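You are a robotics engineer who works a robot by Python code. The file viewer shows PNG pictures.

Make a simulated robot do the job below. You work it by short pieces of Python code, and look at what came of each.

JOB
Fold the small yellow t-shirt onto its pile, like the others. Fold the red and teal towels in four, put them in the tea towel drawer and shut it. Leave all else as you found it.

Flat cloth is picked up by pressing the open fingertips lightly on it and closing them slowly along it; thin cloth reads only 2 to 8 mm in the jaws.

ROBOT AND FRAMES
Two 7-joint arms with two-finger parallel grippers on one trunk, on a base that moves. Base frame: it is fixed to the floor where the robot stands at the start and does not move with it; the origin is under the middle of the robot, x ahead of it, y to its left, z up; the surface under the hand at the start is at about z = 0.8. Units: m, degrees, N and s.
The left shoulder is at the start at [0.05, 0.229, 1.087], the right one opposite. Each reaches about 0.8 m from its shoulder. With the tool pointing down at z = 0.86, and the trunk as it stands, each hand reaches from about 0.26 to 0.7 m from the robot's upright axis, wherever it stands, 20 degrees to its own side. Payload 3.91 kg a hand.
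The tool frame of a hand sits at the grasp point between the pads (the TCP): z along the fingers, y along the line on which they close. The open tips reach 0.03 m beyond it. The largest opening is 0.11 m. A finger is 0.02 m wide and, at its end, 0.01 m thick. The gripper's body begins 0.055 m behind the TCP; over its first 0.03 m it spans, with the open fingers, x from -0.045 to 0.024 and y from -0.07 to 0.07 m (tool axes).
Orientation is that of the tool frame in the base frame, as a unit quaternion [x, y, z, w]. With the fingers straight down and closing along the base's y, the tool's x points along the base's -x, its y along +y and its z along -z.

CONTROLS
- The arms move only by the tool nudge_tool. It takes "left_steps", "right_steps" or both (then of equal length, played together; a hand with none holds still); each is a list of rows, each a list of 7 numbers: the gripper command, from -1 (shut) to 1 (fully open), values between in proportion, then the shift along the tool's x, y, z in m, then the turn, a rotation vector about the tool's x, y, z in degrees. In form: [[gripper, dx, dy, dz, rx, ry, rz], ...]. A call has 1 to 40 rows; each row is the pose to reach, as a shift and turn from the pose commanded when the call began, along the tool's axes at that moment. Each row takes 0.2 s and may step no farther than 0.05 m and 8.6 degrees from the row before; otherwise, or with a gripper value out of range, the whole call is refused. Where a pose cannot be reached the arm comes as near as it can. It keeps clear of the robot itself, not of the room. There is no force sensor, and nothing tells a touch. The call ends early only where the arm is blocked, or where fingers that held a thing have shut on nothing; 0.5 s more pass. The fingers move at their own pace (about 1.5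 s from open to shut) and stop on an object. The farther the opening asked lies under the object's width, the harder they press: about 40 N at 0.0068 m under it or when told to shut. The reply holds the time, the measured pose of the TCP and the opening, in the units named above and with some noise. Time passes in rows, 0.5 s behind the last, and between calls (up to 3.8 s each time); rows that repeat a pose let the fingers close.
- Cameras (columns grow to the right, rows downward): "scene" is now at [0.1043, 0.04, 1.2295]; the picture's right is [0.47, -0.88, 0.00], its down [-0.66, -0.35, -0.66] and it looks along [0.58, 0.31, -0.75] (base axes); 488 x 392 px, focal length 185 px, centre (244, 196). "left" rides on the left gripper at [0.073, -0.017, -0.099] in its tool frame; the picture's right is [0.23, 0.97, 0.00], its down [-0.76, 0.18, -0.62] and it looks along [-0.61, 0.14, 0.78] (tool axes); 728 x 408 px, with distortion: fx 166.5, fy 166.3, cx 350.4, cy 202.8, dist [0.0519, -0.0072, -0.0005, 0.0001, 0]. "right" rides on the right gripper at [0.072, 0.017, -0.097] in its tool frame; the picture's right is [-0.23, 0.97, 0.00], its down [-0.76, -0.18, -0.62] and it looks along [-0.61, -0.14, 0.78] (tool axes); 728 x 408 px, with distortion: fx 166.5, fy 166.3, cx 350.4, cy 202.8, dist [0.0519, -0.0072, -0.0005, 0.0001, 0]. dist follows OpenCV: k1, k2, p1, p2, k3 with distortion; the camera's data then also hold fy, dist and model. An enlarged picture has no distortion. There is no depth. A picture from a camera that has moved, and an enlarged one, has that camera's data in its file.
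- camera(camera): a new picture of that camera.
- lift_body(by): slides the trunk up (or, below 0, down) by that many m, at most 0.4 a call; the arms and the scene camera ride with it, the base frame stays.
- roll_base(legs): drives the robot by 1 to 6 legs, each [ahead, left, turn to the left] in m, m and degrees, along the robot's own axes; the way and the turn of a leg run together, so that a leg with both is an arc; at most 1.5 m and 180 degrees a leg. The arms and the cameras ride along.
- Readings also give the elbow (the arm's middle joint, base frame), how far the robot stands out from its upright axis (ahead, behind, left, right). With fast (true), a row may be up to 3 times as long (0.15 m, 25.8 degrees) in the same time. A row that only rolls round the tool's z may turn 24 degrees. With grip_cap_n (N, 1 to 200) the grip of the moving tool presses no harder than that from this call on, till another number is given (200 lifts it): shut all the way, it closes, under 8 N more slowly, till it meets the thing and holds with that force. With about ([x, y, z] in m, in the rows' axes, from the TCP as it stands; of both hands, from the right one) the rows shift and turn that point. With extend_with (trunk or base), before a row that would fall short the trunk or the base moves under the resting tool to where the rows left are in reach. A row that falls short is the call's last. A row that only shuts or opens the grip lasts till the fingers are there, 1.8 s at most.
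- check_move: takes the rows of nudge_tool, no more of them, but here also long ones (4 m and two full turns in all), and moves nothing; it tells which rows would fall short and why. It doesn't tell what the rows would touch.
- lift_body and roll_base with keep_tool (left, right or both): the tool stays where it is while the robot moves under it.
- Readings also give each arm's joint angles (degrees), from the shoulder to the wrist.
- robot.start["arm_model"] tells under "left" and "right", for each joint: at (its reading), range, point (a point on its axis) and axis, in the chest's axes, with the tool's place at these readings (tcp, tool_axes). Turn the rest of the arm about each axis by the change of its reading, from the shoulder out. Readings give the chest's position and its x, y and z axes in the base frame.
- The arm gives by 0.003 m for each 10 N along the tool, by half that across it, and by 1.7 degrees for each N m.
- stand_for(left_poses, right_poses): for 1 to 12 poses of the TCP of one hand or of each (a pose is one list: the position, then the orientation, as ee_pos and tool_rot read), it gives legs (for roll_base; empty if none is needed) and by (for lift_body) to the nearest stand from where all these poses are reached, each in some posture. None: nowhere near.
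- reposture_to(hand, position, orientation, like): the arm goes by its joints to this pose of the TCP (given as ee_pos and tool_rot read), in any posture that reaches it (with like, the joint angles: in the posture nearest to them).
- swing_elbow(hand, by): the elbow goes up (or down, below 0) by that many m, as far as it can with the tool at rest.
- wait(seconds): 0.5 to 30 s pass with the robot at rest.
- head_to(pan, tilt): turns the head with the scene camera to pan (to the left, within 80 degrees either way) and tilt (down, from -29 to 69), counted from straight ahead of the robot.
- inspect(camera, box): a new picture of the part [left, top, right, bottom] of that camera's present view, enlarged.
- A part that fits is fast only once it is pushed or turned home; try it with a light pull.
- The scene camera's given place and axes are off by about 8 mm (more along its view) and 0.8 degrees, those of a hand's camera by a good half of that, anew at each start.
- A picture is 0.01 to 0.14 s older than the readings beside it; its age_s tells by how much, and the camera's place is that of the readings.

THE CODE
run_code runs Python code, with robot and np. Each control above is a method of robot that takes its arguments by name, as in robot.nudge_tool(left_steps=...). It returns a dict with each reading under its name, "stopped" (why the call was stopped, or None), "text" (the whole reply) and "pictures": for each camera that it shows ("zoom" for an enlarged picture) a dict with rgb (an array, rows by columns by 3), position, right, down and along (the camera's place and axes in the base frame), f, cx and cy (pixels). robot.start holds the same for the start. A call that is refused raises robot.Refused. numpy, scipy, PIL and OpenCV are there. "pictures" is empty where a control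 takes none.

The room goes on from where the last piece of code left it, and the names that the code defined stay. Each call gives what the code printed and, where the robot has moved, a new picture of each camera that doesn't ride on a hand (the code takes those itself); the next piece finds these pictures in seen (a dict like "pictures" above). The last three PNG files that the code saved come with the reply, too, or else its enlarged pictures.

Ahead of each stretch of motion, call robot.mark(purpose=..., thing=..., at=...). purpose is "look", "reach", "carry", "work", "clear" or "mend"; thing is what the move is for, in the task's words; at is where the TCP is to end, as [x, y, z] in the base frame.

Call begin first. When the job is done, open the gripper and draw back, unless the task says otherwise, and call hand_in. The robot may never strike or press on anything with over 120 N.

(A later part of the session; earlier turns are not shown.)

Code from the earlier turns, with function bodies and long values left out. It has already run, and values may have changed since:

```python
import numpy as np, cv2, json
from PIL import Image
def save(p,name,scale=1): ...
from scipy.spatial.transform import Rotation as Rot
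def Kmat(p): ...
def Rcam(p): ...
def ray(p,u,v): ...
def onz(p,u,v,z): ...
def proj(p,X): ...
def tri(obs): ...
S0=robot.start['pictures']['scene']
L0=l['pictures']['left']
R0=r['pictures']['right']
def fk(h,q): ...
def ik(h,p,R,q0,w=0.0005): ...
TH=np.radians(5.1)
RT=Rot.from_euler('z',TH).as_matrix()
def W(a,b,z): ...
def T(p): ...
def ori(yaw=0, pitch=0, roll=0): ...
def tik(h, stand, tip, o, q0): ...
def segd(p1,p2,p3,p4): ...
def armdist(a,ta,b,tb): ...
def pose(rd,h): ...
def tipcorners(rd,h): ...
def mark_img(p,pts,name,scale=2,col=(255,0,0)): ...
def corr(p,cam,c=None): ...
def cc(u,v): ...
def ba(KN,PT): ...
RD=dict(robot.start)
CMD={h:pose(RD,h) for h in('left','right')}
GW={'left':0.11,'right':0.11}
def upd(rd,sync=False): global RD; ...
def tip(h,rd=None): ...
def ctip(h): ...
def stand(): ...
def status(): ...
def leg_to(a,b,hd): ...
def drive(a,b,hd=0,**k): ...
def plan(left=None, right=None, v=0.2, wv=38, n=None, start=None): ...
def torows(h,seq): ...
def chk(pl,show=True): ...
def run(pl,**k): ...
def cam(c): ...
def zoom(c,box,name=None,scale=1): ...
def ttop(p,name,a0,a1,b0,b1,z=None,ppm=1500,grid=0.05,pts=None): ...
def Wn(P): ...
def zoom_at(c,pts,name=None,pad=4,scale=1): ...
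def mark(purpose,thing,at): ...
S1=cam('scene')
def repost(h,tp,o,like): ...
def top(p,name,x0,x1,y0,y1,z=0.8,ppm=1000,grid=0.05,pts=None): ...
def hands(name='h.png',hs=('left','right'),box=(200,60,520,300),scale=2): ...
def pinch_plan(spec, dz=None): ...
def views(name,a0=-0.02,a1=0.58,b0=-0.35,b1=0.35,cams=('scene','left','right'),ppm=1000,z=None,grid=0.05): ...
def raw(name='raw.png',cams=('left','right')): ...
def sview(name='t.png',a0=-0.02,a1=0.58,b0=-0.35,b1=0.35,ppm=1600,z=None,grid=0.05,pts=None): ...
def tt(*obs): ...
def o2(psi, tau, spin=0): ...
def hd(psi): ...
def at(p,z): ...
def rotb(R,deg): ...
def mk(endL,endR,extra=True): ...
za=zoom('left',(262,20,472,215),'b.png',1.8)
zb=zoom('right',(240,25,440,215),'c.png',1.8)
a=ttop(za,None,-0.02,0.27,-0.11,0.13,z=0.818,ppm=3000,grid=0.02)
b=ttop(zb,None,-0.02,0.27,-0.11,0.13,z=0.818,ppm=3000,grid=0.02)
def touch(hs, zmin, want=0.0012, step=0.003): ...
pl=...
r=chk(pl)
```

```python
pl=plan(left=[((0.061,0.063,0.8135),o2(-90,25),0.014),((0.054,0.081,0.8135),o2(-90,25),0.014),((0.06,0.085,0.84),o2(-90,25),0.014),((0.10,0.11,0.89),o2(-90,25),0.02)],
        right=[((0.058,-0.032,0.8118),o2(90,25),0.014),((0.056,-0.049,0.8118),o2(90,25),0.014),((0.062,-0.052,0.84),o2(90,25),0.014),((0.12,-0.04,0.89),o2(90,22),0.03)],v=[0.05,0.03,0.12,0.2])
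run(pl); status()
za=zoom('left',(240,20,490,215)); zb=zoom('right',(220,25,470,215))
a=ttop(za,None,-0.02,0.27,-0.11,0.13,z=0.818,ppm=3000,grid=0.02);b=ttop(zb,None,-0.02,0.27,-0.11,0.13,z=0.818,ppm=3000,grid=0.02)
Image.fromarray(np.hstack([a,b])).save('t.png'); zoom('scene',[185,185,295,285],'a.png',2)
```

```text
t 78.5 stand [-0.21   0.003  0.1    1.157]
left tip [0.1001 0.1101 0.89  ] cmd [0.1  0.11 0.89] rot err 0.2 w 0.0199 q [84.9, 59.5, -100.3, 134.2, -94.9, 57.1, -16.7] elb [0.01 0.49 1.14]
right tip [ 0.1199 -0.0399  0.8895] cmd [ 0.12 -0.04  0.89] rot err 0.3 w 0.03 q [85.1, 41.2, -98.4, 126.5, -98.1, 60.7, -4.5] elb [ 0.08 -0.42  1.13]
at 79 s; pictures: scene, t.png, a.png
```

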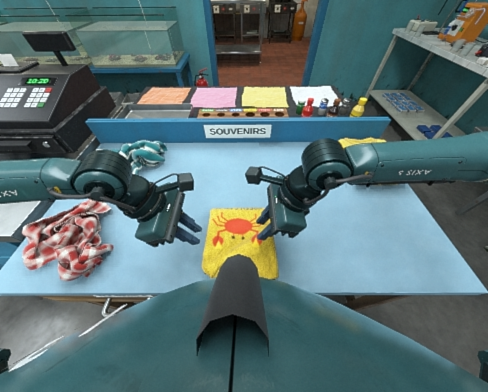

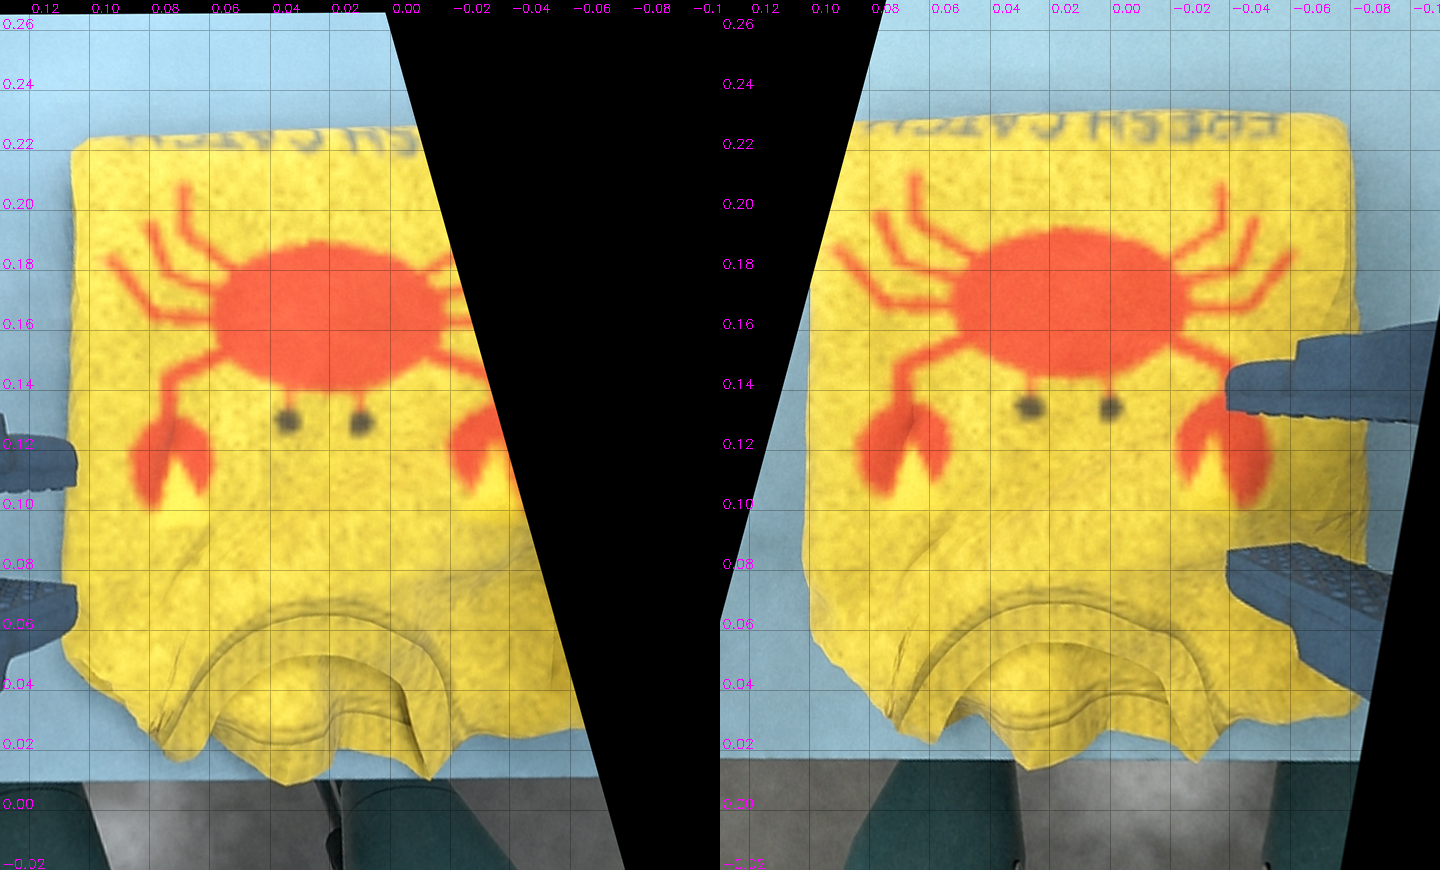

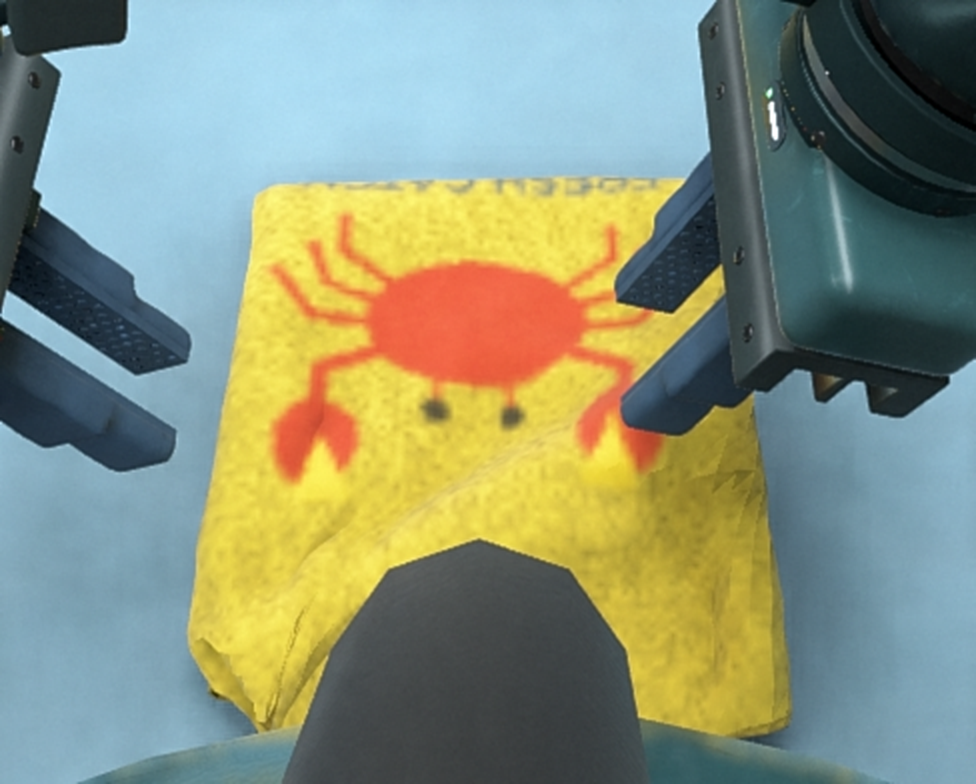

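```python
oR=rotb(o2(90,0),-9)
pl=plan(left=[((0.11,0.20,0.90),o2(-90,20),0.035),((0.12,0.24,0.90),o2(-90,15),0.05),((0.12,0.24,0.90),o2(-90,15),0.05)],
        right=[((0.21,0.07,0.86),oR,0.05),((0.222,0.082,0.815),oR,0.05),((0.222,0.082,0.8025),oR,0.05)],v=[0.2,0.12,0.04]); r=chk(pl)
if 'every row' in r['text']:
    mark('reach','small yellow t-shirt, corner of the fold',(0.222,0.082,0.833))
    run(pl); status(); hands(box=(230,100,490,260)); raw()
```

```text
10 rows: every row is in reach
t 80.9 stand [-0.21   0.003  0.1    1.157]
left tip [0.1193 0.2398 0.9003] cmd [0.12 0.24 0.9 ] rot err 0.2 w 0.0496 q [90.9, 76.2, -100.8, 129.8, -86.9, 70.4, -38.1] elb [-0.07  0.53  1.16]
right tip [0.2214 0.0819 0.8045] cmd [0.222  0.082  0.8025] rot err 0.3 w 0.05 q [79.8, -5.0, -102.3, 63.1, -85.3, 78.6, -22.6] elb [ 0.14 -0.18  1.1 ]
at 81 s; pictures: scene, h.png, raw.png
```

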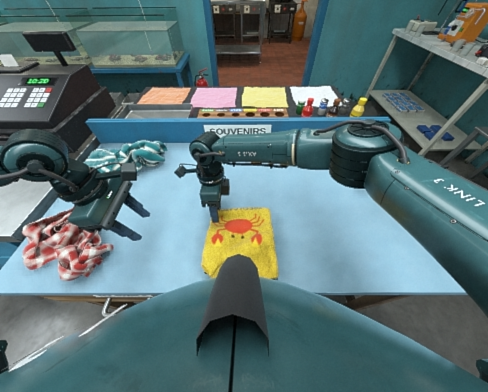

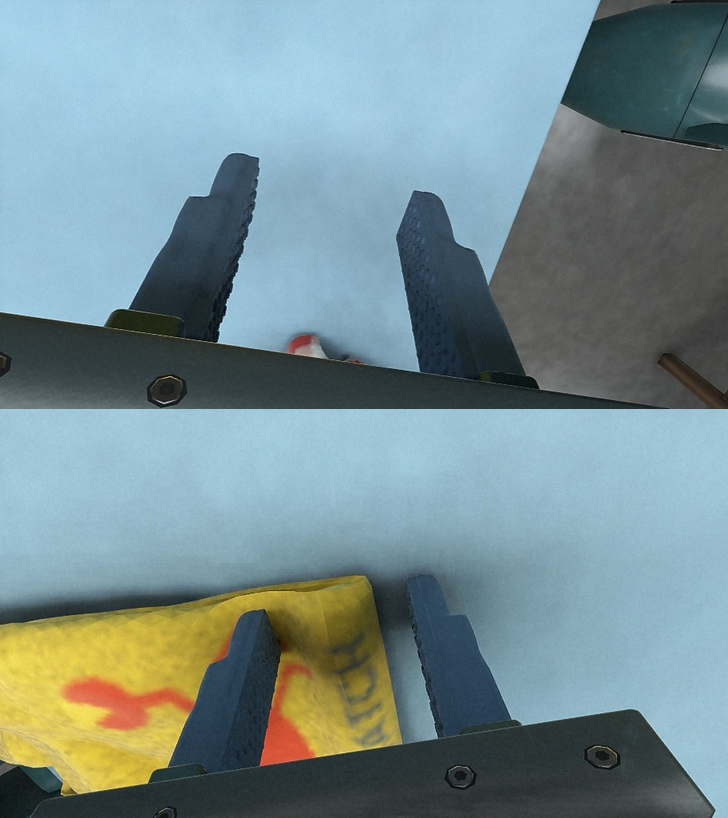

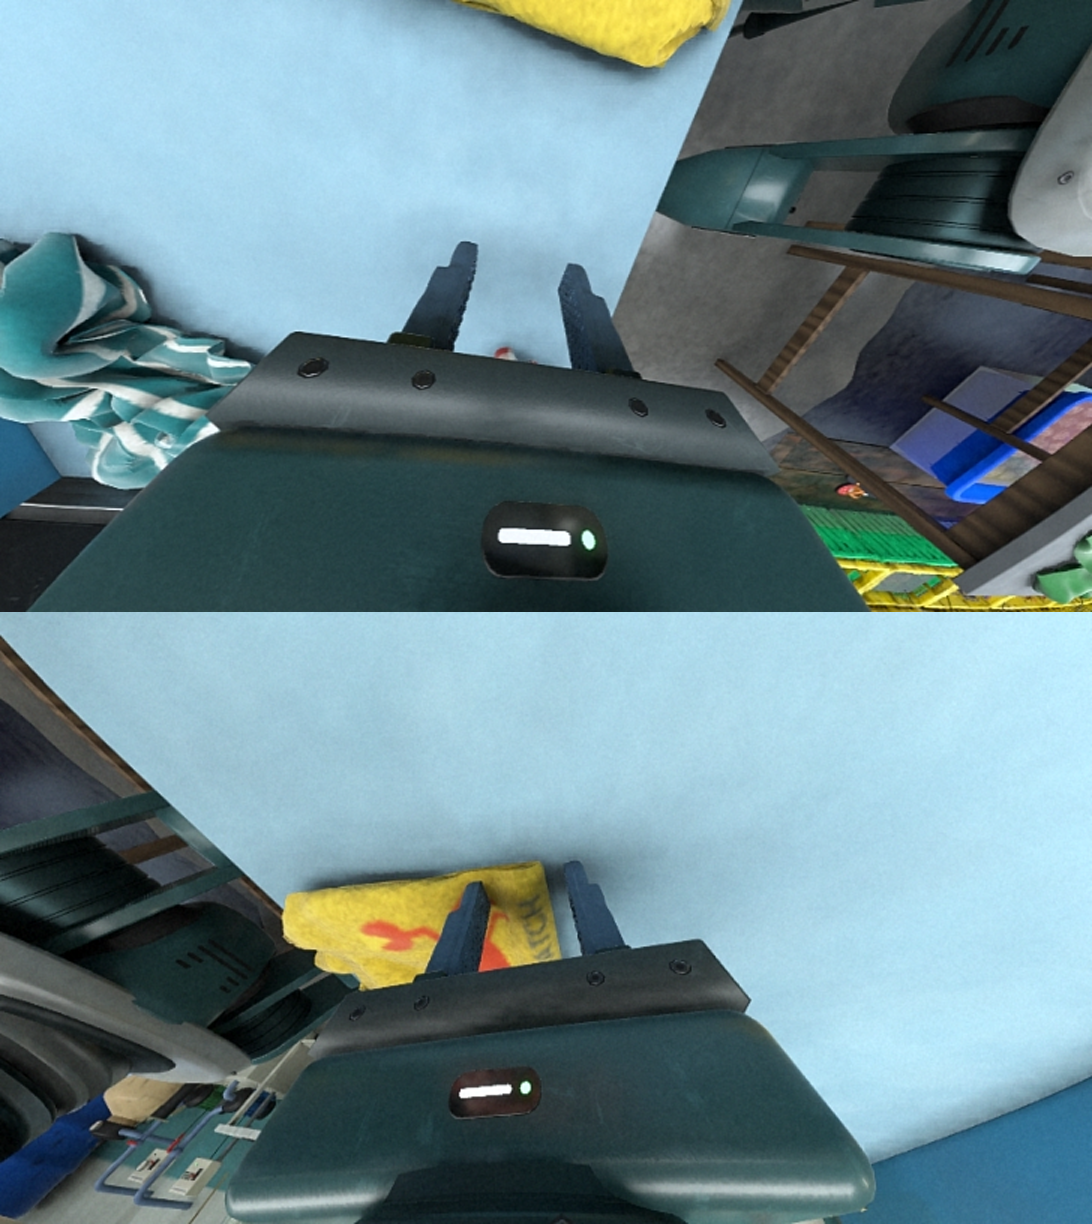

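```python
def pinch2(spec,wend=0.012):
    # closes slowly with a shift (table frame) that grows with the closing
    out={}; w0=max(GW[h] for h in spec); N=int(np.ceil((w0-0.014)/0.005))
    for h,sh in spec.items():
        p,R=CMD[h]; sh=RT@np.array(sh,float); seq=[]
        for i in range(1,N+1):
            w=GW[h]+(0.014-GW[h])*i/N; f=min(1,(GW[h]-w)/(GW[h]-wend)); seq.append((p+sh*f,R,w))
        out[h]=seq+[(p+sh,R,0.0)]*3
    return out
mark('work','small yellow t-shirt, turn it collar to the back',(0.17,-0.18,0.84))
run(pinch2({'right':(-0.018,0,0.002)})); status(); hands(hs=('right',),box=(230,100,490,260)); zoom('scene',[185,185,295,285],'a.png',2)
```

```text
t 83.8 stand [-0.21   0.003  0.1    1.157]
left tip [0.1193 0.2398 0.9   ] cmd [0.12 0.24 0.9 ] rot err 0.2 w 0.0496 q [90.9, 76.2, -100.8, 129.8, -86.9, 70.4, -38.1] elb [-0.07  0.53  1.16]
right tip [0.2035 0.0819 0.807 ] cmd [0.204  0.082  0.8045] rot err 0.4 w 0.008 q [80.3, -3.8, -102.6, 68.2, -85.7, 78.4, -18.6] elb [ 0.14 -0.19  1.1 ]
at 84 s; pictures: scene, h.png, a.png
```

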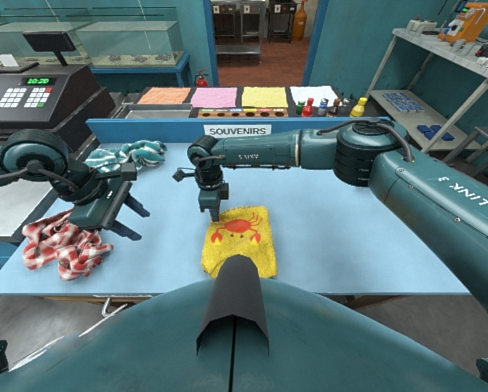

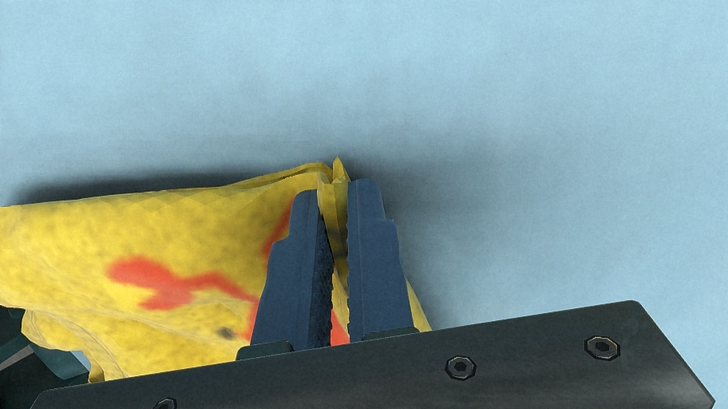

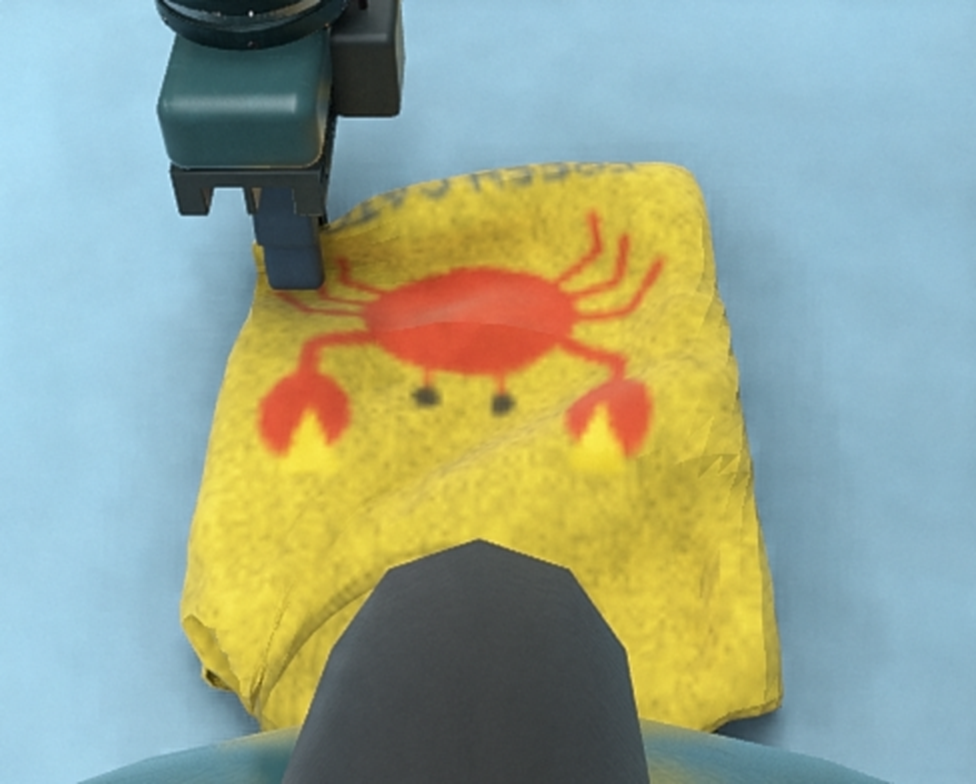

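```python
def rz(deg): return Rot.from_euler('z',deg,degrees=True).as_matrix()
c=np.array([0.127,0.011,0]); g0=np.array([0.2035,0.082,0])-c; gh=g0/np.linalg.norm(g0)
ths=np.linspace(0,-180,181); wgt=np.exp(-((ths+40)/55)**2)+0.25; wgt*=0.36/wgt.sum()
path=[]
for th,w in zip(ths,wgt):
    u=rz(th)@gh; n_=rz(-90)@u
    path.append((th,c.copy(),c+rz(th)@g0)); c=c+w*u+0.06*np.radians(1)*n_
for th,cc_,g in path[::20]: print(th,cc_.round(3),g.round(3))
Rs=CMD['right'][1]
wp=[(at(g,0.812),rz(th)@Rs,0) for th,cc_,g in path[10::10]]
r=chk(plan(right=wp,v=0.14,wv=40))
```

```text
0.0 [0.127 0.011 0.   ] [0.204 0.082 0.   ]
-20.0 [0.185 0.023 0.   ] [0.281 0.064 0.   ]
-40.0 [0.255 0.018 0.   ] [0.359 0.024 0.   ]
-60.0 [ 0.32 -0.01  0.  ] [ 0.419 -0.041  0.   ]
-80.0 [ 0.36  -0.053  0.   ] [ 0.444 -0.116  0.   ]
-100.0 [ 0.372 -0.095  0.   ] [ 0.429 -0.183  0.   ]
-120.0 [ 0.364 -0.127  0.   ] [ 0.387 -0.229  0.   ]
-140.0 [ 0.344 -0.146  0.   ] [ 0.331 -0.25   0.   ]
-160.0 [ 0.32  -0.155  0.   ] [ 0.272 -0.248  0.   ]
-180.0 [ 0.295 -0.154  0.   ] [ 0.218 -0.225  0.   ]
36 rows: right hand would fall short: row 9, 10, 11, 12, 13, 14, 15, 16, 17, 18, 36 (row 9: joint 4 at its end (1 is at the shoulder); short by 0.016 m and 3.0 degrees; another posture of the arm reaches the last pose; with extend_with the robot looks for a place from which the rows are in reach)
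at 84 s; pictures: scene
```

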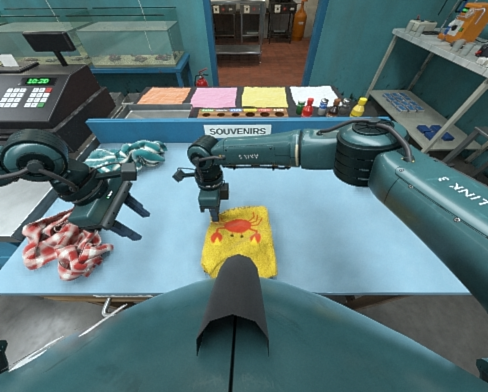

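```python
c=np.array([0.127,0.011,0]); wgt=np.exp(-((ths+45)/55)**2)+0.2; wgt*=0.23/wgt.sum()
path=[]
for th,w in zip(ths,wgt):
    u=rz(th)@gh; n_=rz(-90)@u
    path.append((th,c.copy(),c+rz(th)@g0)); c=c+w*u+0.06*np.radians(1)*n_
for th,cc_,g in path[::20]: print(th,cc_.round(3),g.round(3))
wp=[(at(g,0.812),rz(th)@rotb(o2(90,0),-9*max(0,1+th/40)),0) for th,cc_,g in path[10::10]]
r=chk(plan(right=wp,v=0.14,wv=40))
q=np.array(RD['right_joint angles'])
for w in wp[1::2]:
    Rb=np.array(RD['chest axes']).T; q,e=ik('right',Rb.T@(W(*w[0])-0.03*w[1][:,2]-RD['chest position']),Rb.T@w[1],q); print(q.round(),round(e,4))
```

```text
0.0 [0.127 0.011 0.   ] [0.204 0.082 0.   ]
-20.0 [0.166 0.011 0.   ] [0.262 0.052 0.   ]
-40.0 [0.211 0.    0.   ] [0.315 0.005 0.   ]
-60.0 [ 0.253 -0.026  0.   ] [ 0.353 -0.056  0.   ]
-80.0 [ 0.278 -0.061  0.   ] [ 0.361 -0.124  0.   ]
-100.0 [ 0.281 -0.095  0.   ] [ 0.338 -0.182  0.   ]
-120.0 [ 0.269 -0.119  0.   ] [ 0.293 -0.22   0.   ]
-140.0 [ 0.249 -0.131  0.   ] [ 0.236 -0.235  0.   ]
-160.0 [ 0.227 -0.133  0.   ] [ 0.179 -0.226  0.   ]
-180.0 [ 0.206 -0.127  0.   ] [ 0.129 -0.198  0.   ]
36 rows: right hand would fall short: row 36 (row 36: joint 3, 7 at its end (1 is at the shoulder); short by 0.001 m and 15.0 degrees; another posture of the arm reaches the last pose; with extend_with the robot looks for a place from which the rows are in reach)
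[  82.    0. -103.   65.  -87.   75.   -5.] 0.0
[  83.    3. -104.   60.  -89.   74.    7.] 0.0
[  83.    8. -104.   55.  -87.   74.   17.] 0.0
[  84.   17. -106.   59.  -86.   72.   32.] 0.0
[  86.   28. -109.   71.  -86.   70.   52.] 0.0
[  89.   39. -111.   86.  -89.   68.   77.] 0.0
[  90.   48. -113.  101.  -95.   68.  104.] 0.0
[  89.   53. -113.  114. -101.   69.  133.] 0.0
[  80.   54. -104.  124. -108.   75.  163.] 0.0
at 84 s; pictures: scene
```

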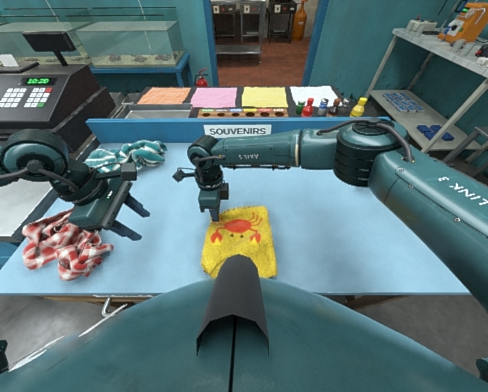

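```python
run(plan(right=wp[:10],v=0.14,wv=40)); status(); sview(a0=0.05,a1=0.5,b0=-0.35,b1=0.15,ppm=2000,z=0.815); raw()
```

```text
t 88.1 stand [-0.21   0.003  0.1    1.158]
left tip [0.1194 0.24   0.8999] cmd [0.12 0.24 0.9 ] rot err 0.2 w 0.0496 q [90.8, 76.2, -100.9, 129.8, -87.0, 70.3, -38.2] elb [-0.07  0.53  1.16]
right tip [ 0.3371 -0.183   0.8112] cmd [ 0.3381 -0.1824  0.812 ] rot err 0.3 w 0.0076 q [84.8, 28.9, -105.8, 71.4, -88.5, 71.0, 52.8] elb [ 0.11 -0.36  1.13]
at 89 s; pictures: scene, t.png, raw.png
```

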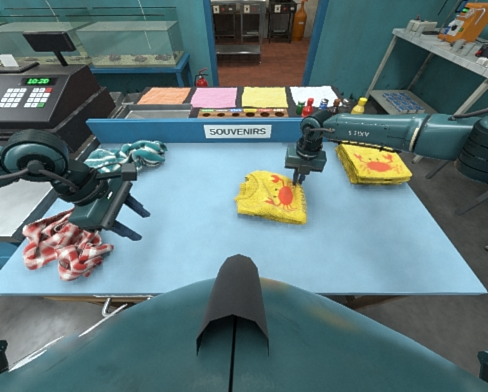

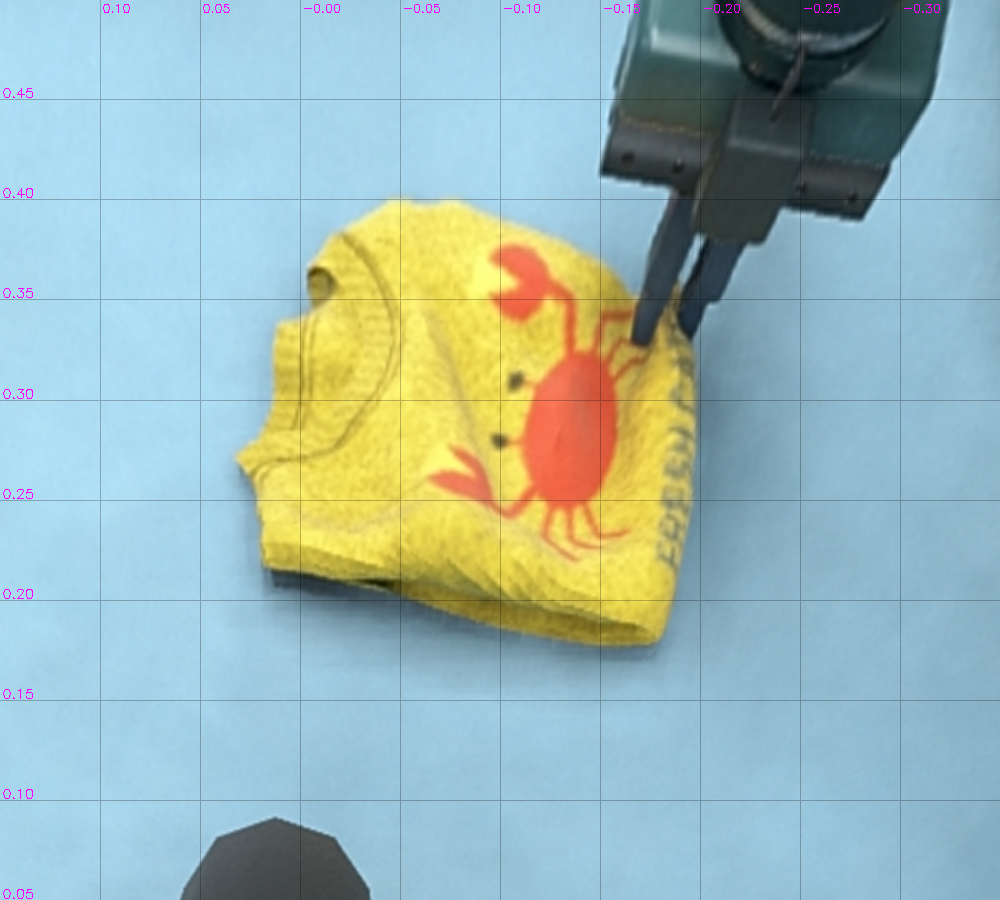

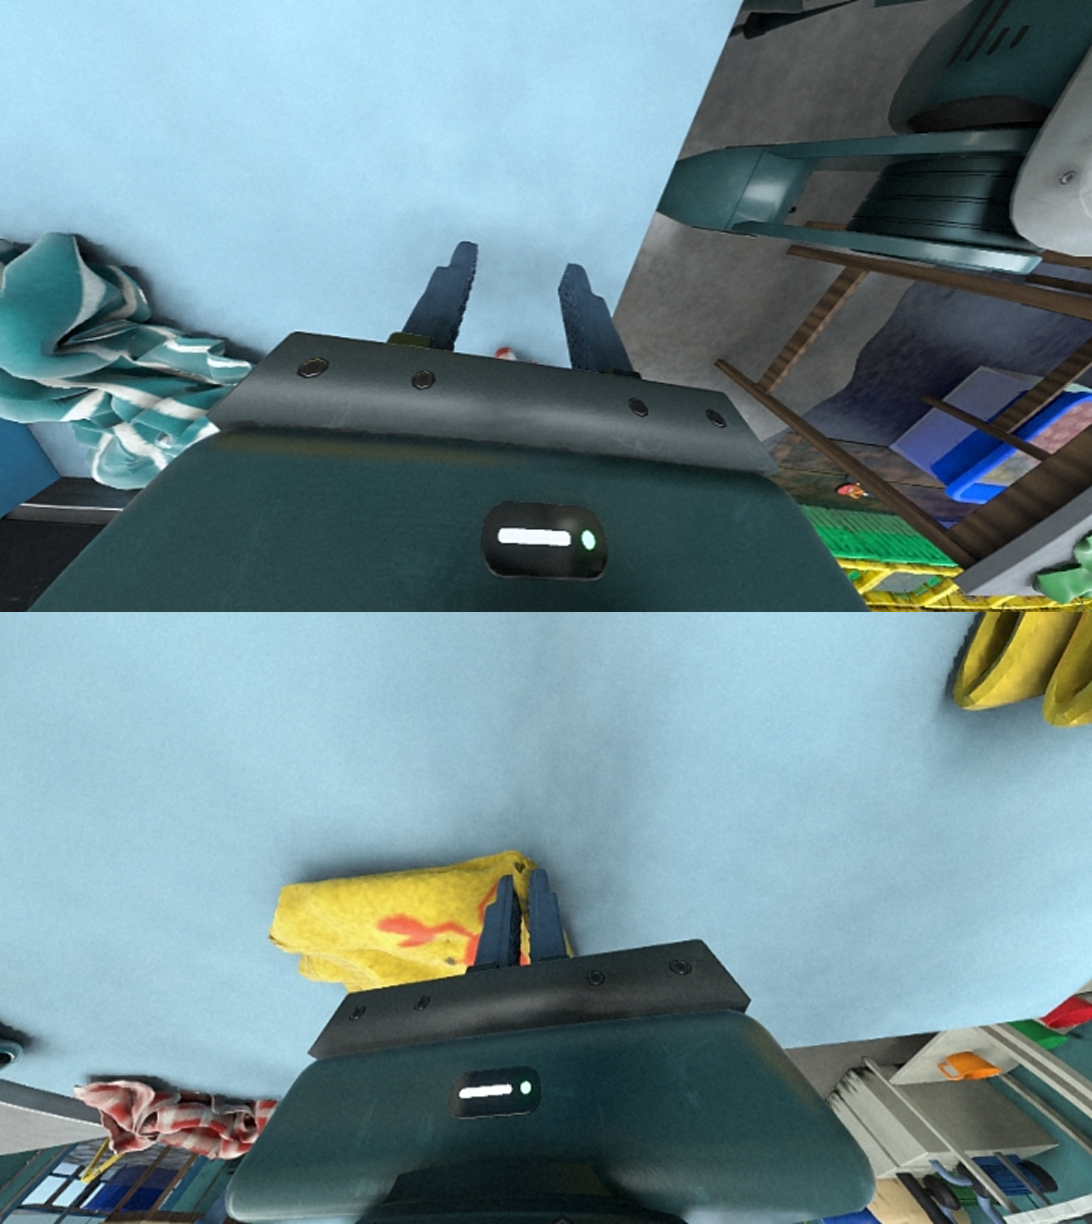

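```python
c=path[100][1].copy(); wp2=[]
for th in range(-100,-181,-1):
    if th%10==0 and th<-100: wp2.append((at(c+rz(th)@g0,0.812),rz(max(th,-170) if th<-165 else th)@o2(90,0),0))
    u=rz(th)@gh; c=c+0.0001*u+0.06*np.radians(1)*(rz(-90)@u)
print([np.round(w[0],3) for w in wp2])
lw=[(np.array([0.12,0.24,0.9])*(1-s)+np.array([0.16,0.06,0.885])*s,o2(-90,15),0.05) for s in np.linspace(0,1,9)[1:]]
pl=plan(right=wp2,left=lw,v=0.14,wv=40); r=chk(pl)
if 'every row' in r['text']:
    run(pl); status(); sview(a0=0.05,a1=0.5,b0=-0.35,b1=0.15,ppm=2000,z=0.815); raw()
```

```text
[array([ 0.313, -0.197,  0.812]), array([ 0.286, -0.207,  0.812]), array([ 0.258, -0.212,  0.812]), array([ 0.229, -0.212,  0.812]), array([ 0.201, -0.207,  0.812]), array([ 0.174, -0.197,  0.812]), array([ 0.149, -0.183,  0.812]), array([ 0.127, -0.164,  0.812])]
16 rows: every row is in reach
t 97.1 stand [-0.21   0.003  0.1    1.157]
left tip [0.1606 0.0597 0.8855] cmd [0.16  0.06  0.885] rot err 0.2 w 0.0496 q [87.7, 38.4, -99.0, 118.2, -94.1, 66.8, -10.2] elb [0.09 0.41 1.14]
right tip [ 0.1263 -0.1638  0.8114] cmd [ 0.1275 -0.1642  0.812 ] rot err 0.3 w 0.0073 q [83.9, 46.5, -109.5, 123.7, -107.5, 72.9, 160.6] elb [ 0.06 -0.44  1.13]
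at 97 s; pictures: scene, t.png, raw.png
```

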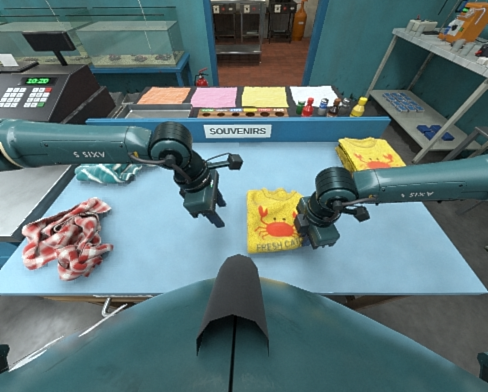

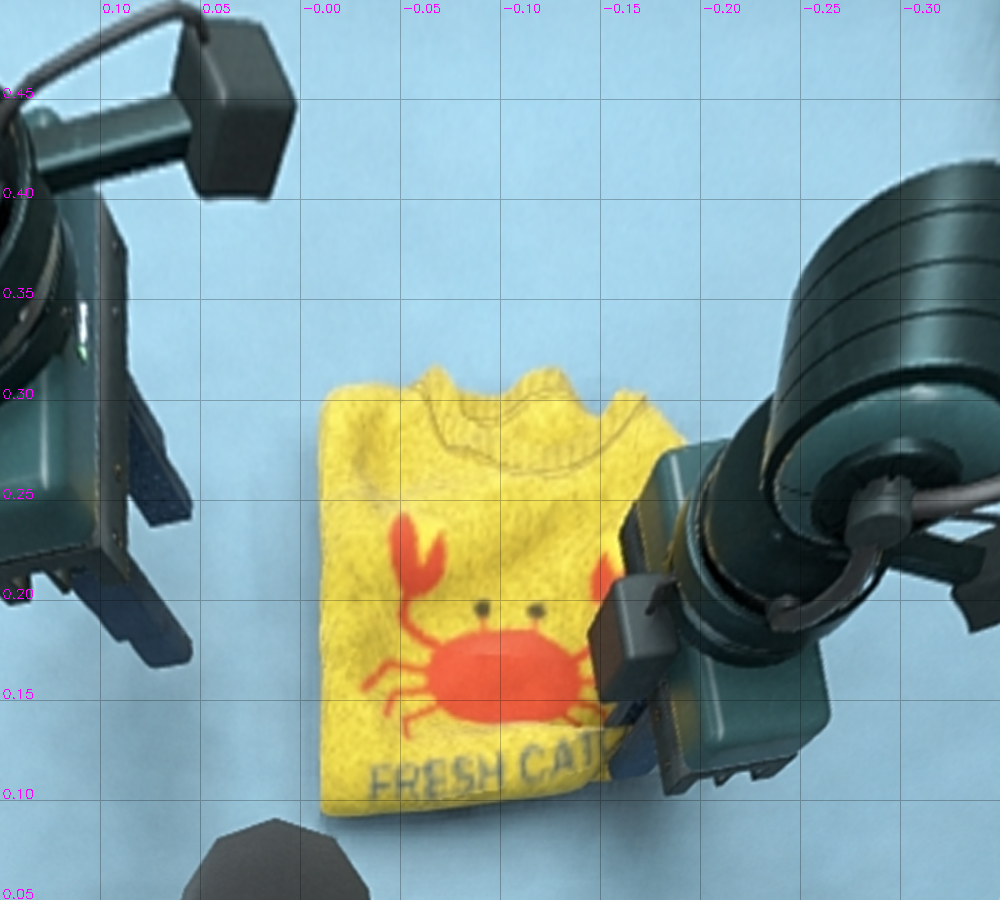

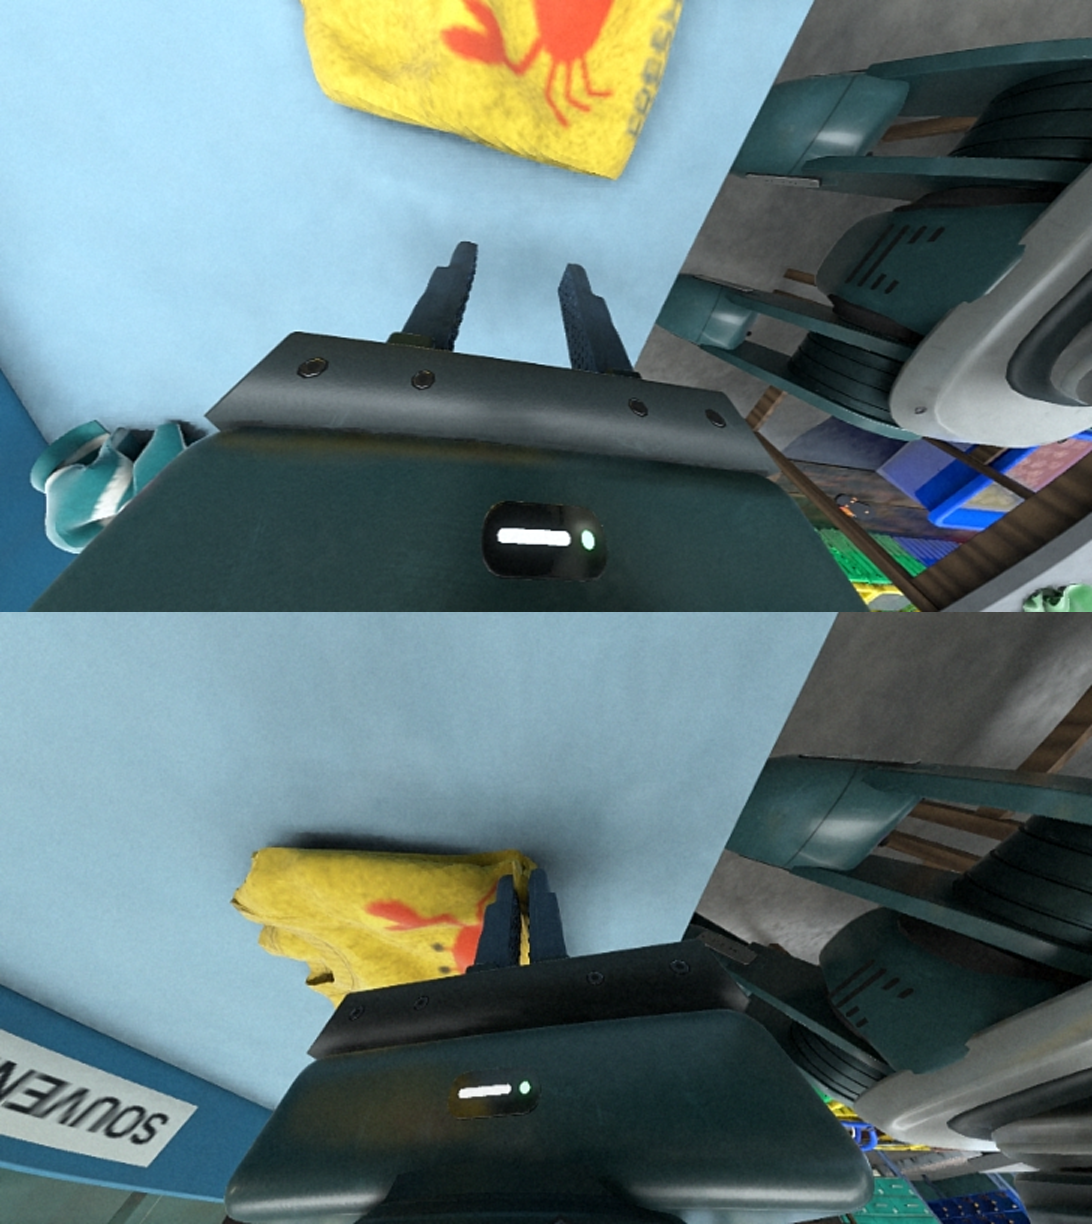

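```python
print('right trestle foot',T(onz(corr(L0,'left'),432/2,168/2,0)).round(3),T(onz(corr(S0,'scene'),985/3,948/3,0)).round(3))
print('right trestle pts',tt((corr(L0,'left'),350/2,192/2),(corr(S0,'scene'),1020/3,925/3)))
print('left trestle foot',T(onz(corr(L0,'left'),850/2,236/2,0)).round(3),T(onz(corr(S0,'scene'),480/3,750/3,0)).round(3))
for z in(0.05,0.2,0.35): print(z,'own leg front',onz(corr(L0,'left'),262,35,z).round(3),onz(corr(R0,'right'),258,25,z).round(3))
oL=rotb(o2(-90,18),9)
pl=plan(left=[((0.105,-0.025,0.85),oL,0.05),((0.100,-0.034,0.818),oL,0.05),((0.100,-0.034,0.8052),oL,0.05)],v=[0.2,0.12,0.04]); r=chk(pl)
if 'every row' in r['text']:
    mark('reach','small yellow t-shirt, other corner of the fold',(0.1,-0.034,0.835))
    run(pl); status(); hands(hs=('left',),box=(230,100,490,260))
```

```text
right trestle foot [ 0.052 -0.523  0.   ] [ 0.104 -0.563  0.   ]
right trestle pts (array([ 0.0779, -0.5309,  0.2553]), [0.0032, 0.0032])
left trestle foot [0.049 0.566 0.   ] [0.051 0.563 0.   ]
0.05 own leg front [0.214 0.007 0.05 ] [ 0.137 -0.294  0.05 ]
0.2 own leg front [0.214 0.064 0.2  ] [ 0.167 -0.243  0.2  ]
0.35 own leg front [0.215 0.121 0.35 ] [ 0.198 -0.192  0.35 ]
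8 rows: every row is in reach
t 99.3 stand [-0.21   0.003  0.1    1.157]
left tip [ 0.1    -0.0342  0.8073] cmd [ 0.1    -0.034   0.8052] rot err 0.3 w 0.0496 q [77.4, 20.6, -108.2, 121.1, -127.0, 62.7, 18.5] elb [0.13 0.32 1.09]
right tip [ 0.1264 -0.1636  0.8115] cmd [ 0.1275 -0.1642  0.812 ] rot err 0.2 w 0.0073 q [83.8, 46.4, -109.6, 123.6, -107.5, 72.8, 160.5] elb [ 0.06 -0.44  1.13]
at 99 s; pictures: scene, h.png
```

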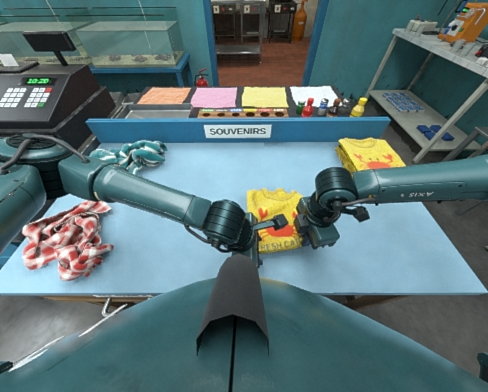

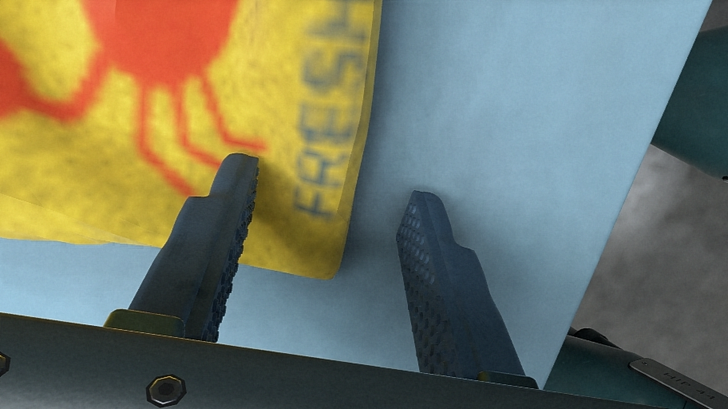

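```python
mark('carry','small yellow t-shirt, onto its pile',(0.35,-0.39,0.9))
run(pinch2({'left':(0.020,0,0.002)},wend=0.009)); status(); hands(hs=('left',),box=(230,100,490,260))
RLh=o2(-90,18); RRh=rz(-170)@o2(90,0)
def carry(a,bc,z,pitch,gap=0.131):
    return ((a,bc+gap/2,z),rotb(RLh,pitch),0),((a,bc-gap/2,z),rotb(RRh,pitch),0)
ql=np.array(RD['left_joint angles']);qr=np.array(RD['right_joint angles'])
def ikst(h,st,w,q):
    Rb=rz(np.degrees(TH)+st[2]); c=W(st[0],st[1],st[3]); q,e=ik(h,Rb.T@(W(*w[0])-0.03*w[1][:,2]-c),Rb.T@w[1],q); return q,e
for st,k in [(stand(),(0.18,-0.1,0.92,20)),(stand(),(0.28,-0.11,1.03,35)),(stand(),(0.36,-0.17,1.10,50)),((-0.21,-0.27,0,1.157),(0.36,-0.44,1.10,50)),((-0.21,-0.27,0,1.157),(0.55,-0.46,1.07,55)),((-0.21,-0.27,0,1.157),(0.44,-0.46,0.97,40)),((-0.21,-0.27,0,1.157),(0.355,-0.46,0.87,15))]:
    wl,wr=carry(*k); ql,el=ikst('left',st,wl,ql); qr,er=ikst('right',st,wr,qr); print(k,ql.round(),round(el,3),qr.round(),round(er,3))
```

```text
t 101.6 stand [-0.21   0.003  0.1    1.157]
left tip [ 0.1197 -0.0348  0.8089] cmd [ 0.12   -0.034   0.8072] rot err 0.1 w 0.0076 q [78.2, 21.0, -107.3, 118.0, -124.1, 61.1, 14.9] elb [0.13 0.32 1.09]
right tip [ 0.1262 -0.1637  0.8114] cmd [ 0.1275 -0.1642  0.812 ] rot err 0.1 w 0.0073 q [83.8, 46.5, -109.6, 123.6, -107.5, 72.8, 160.5] elb [ 0.06 -0.44  1.13]
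(0.18, -0.1, 0.92, 20) [  84.   23.  -93.  121. -120.   74.    9.] 0.0 [  92.   52. -100.  134. -114.   81.  165.] 0.0
(0.28, -0.11, 1.03, 35) [  90.   20.  -82.  109. -121.   78.   -5.] 0.0 [ 102.   51.  -93.  124. -114.   81.  155.] 0.0
(0.36, -0.17, 1.1, 50) [  98.    8.  -86.   91. -129.   71.   -9.] 0.0 [ 102.   58.  -88.  115. -122.   72.  142.] 0.0
(0.36, -0.44, 1.1, 50) [  98.    9.  -86.   92. -128.   71.   -9.] 0.0 [ 102.   57.  -88.  115. -123.   72.  143.] 0.0
(0.55, -0.46, 1.07, 55) [  93.  -21.  -84.   14. -113.   39.  -56.] 0.0 [  96.   36.  -92.   67. -121.   47.  124.] 0.0
(0.44, -0.46, 0.97, 40) [  90.   -2.  -95.   61. -118.   52.  -23.] 0.0 [  91.   47.  -95.   90. -120.   58.  133.] 0.0
(0.355, -0.46, 0.87, 15) [ 83.  -2. -97.  60. -98.  58. -28.] 0.0 [  86.   46.  -98.   89. -103.   68.  126.] 0.0
at 102 s; pictures: scene, h.png
```

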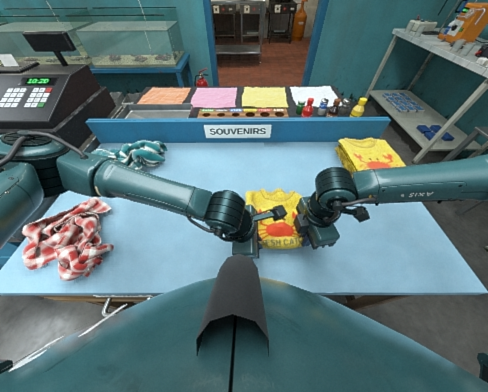

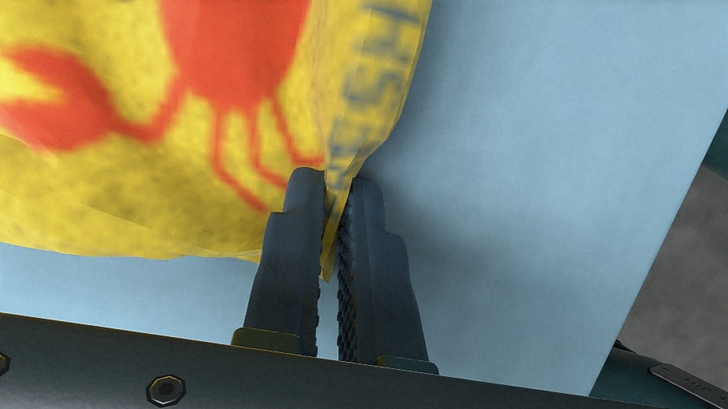

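```python
K=[carry(0.15,-0.10,0.87,15),carry(0.22,-0.102,0.96,28),carry(0.29,-0.11,1.03,40),carry(0.34,-0.15,1.09,50)]
pl=plan(left=[k[0] for k in K],right=[k[1] for k in K],v=0.15); r=chk(pl)
if 'every row' in r['text']:
    run(pl); status(); zoom('scene',[200,60,400,220],'a.png',2); raw()
```

```text
14 rows: every row is in reach
t 108.9 stand [-0.21   0.003  0.1    1.157]
left tip [ 0.3407 -0.084   1.0904] cmd [ 0.34   -0.0845  1.09  ] rot err 0.2 w 0.0067 q [104.4, 13.3, -93.7, 98.8, -125.9, 66.4, -1.4] elb [0.13 0.28 1.23]
right tip [ 0.3393 -0.2159  1.0892] cmd [ 0.34   -0.2155  1.09  ] rot err 0.1 w 0.0071 q [108.8, 55.6, -97.5, 119.1, -123.0, 71.0, 150.1] elb [ 0.02 -0.47  1.22]
at 109 s; pictures: scene, a.png, raw.png
```

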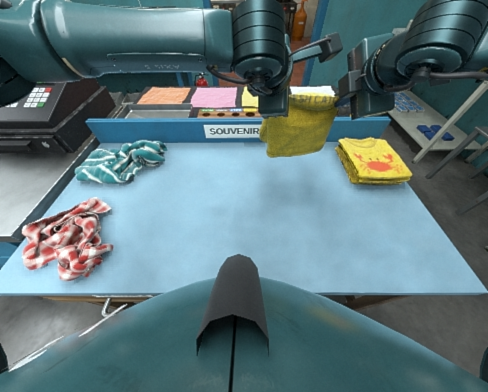

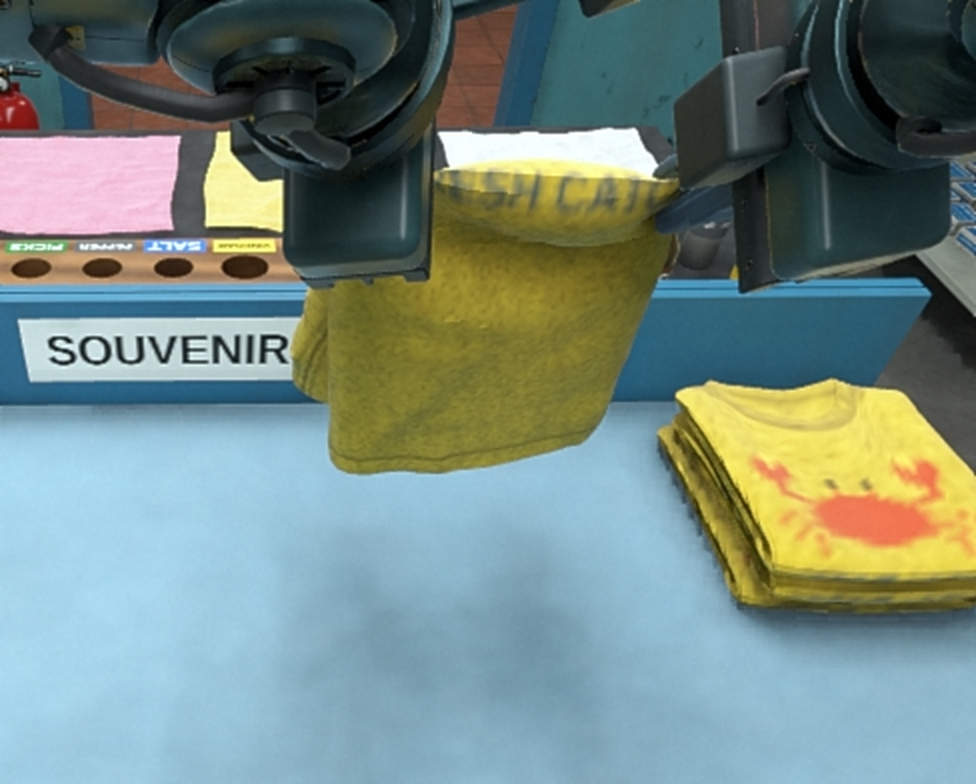

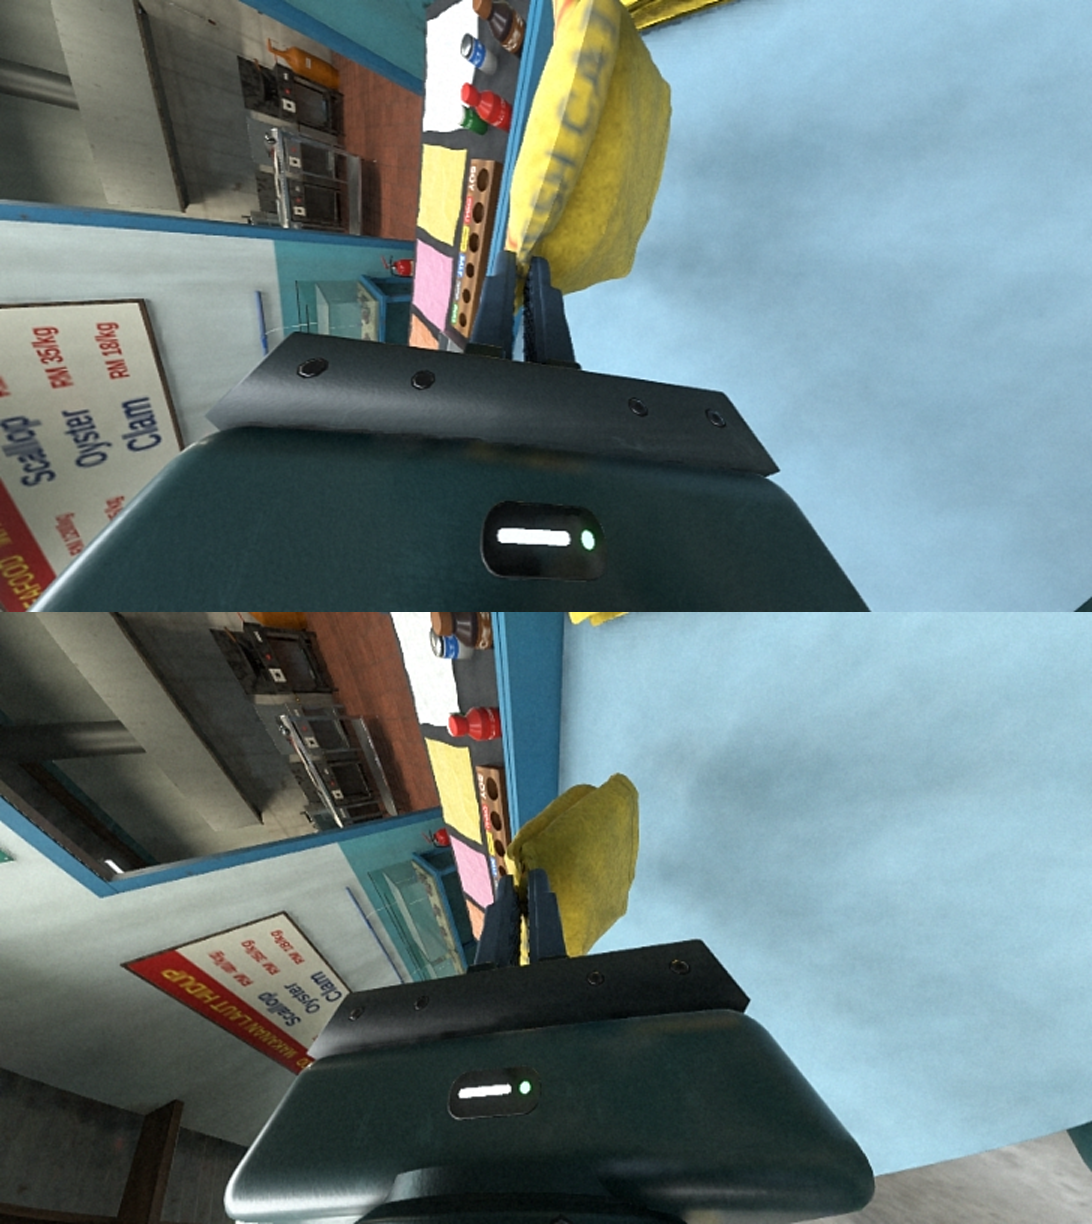

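```python
zs=zoom('scene',[200,60,400,220]);Lc=cam('left');Rc=cam('right')
print('hem L',tt((zs,335/2,465/2),(Lc,633/1.5,275/1.5),(Rc,626/1.5,(913-612)/1.5)))
print('hem R',tt((zs,586/2,440/2),(Lc,670/1.5,90/1.5),(Rc,628/1.5,(778-612)/1.5)))
print('board top',tt((corr(S0,'scene'),487/3,238/3),(S1,172/2,238/2)))
zoom('scene',[250,85,345,165],'a.png',2); zoom('right',[310,80,450,240],'b.png',1.5)
```

```text
hem L (array([ 0.3538, -0.0796,  0.9103]), [0.009, 0.0096, 0.0079])
hem R (array([ 0.3791, -0.2408,  0.9177]), [0.0034, 0.0063, 0.0046])
board top (array([0.6021, 0.6243, 0.8954]), [0.002, 0.002])
at 111 s; pictures: a.png, b.png
```

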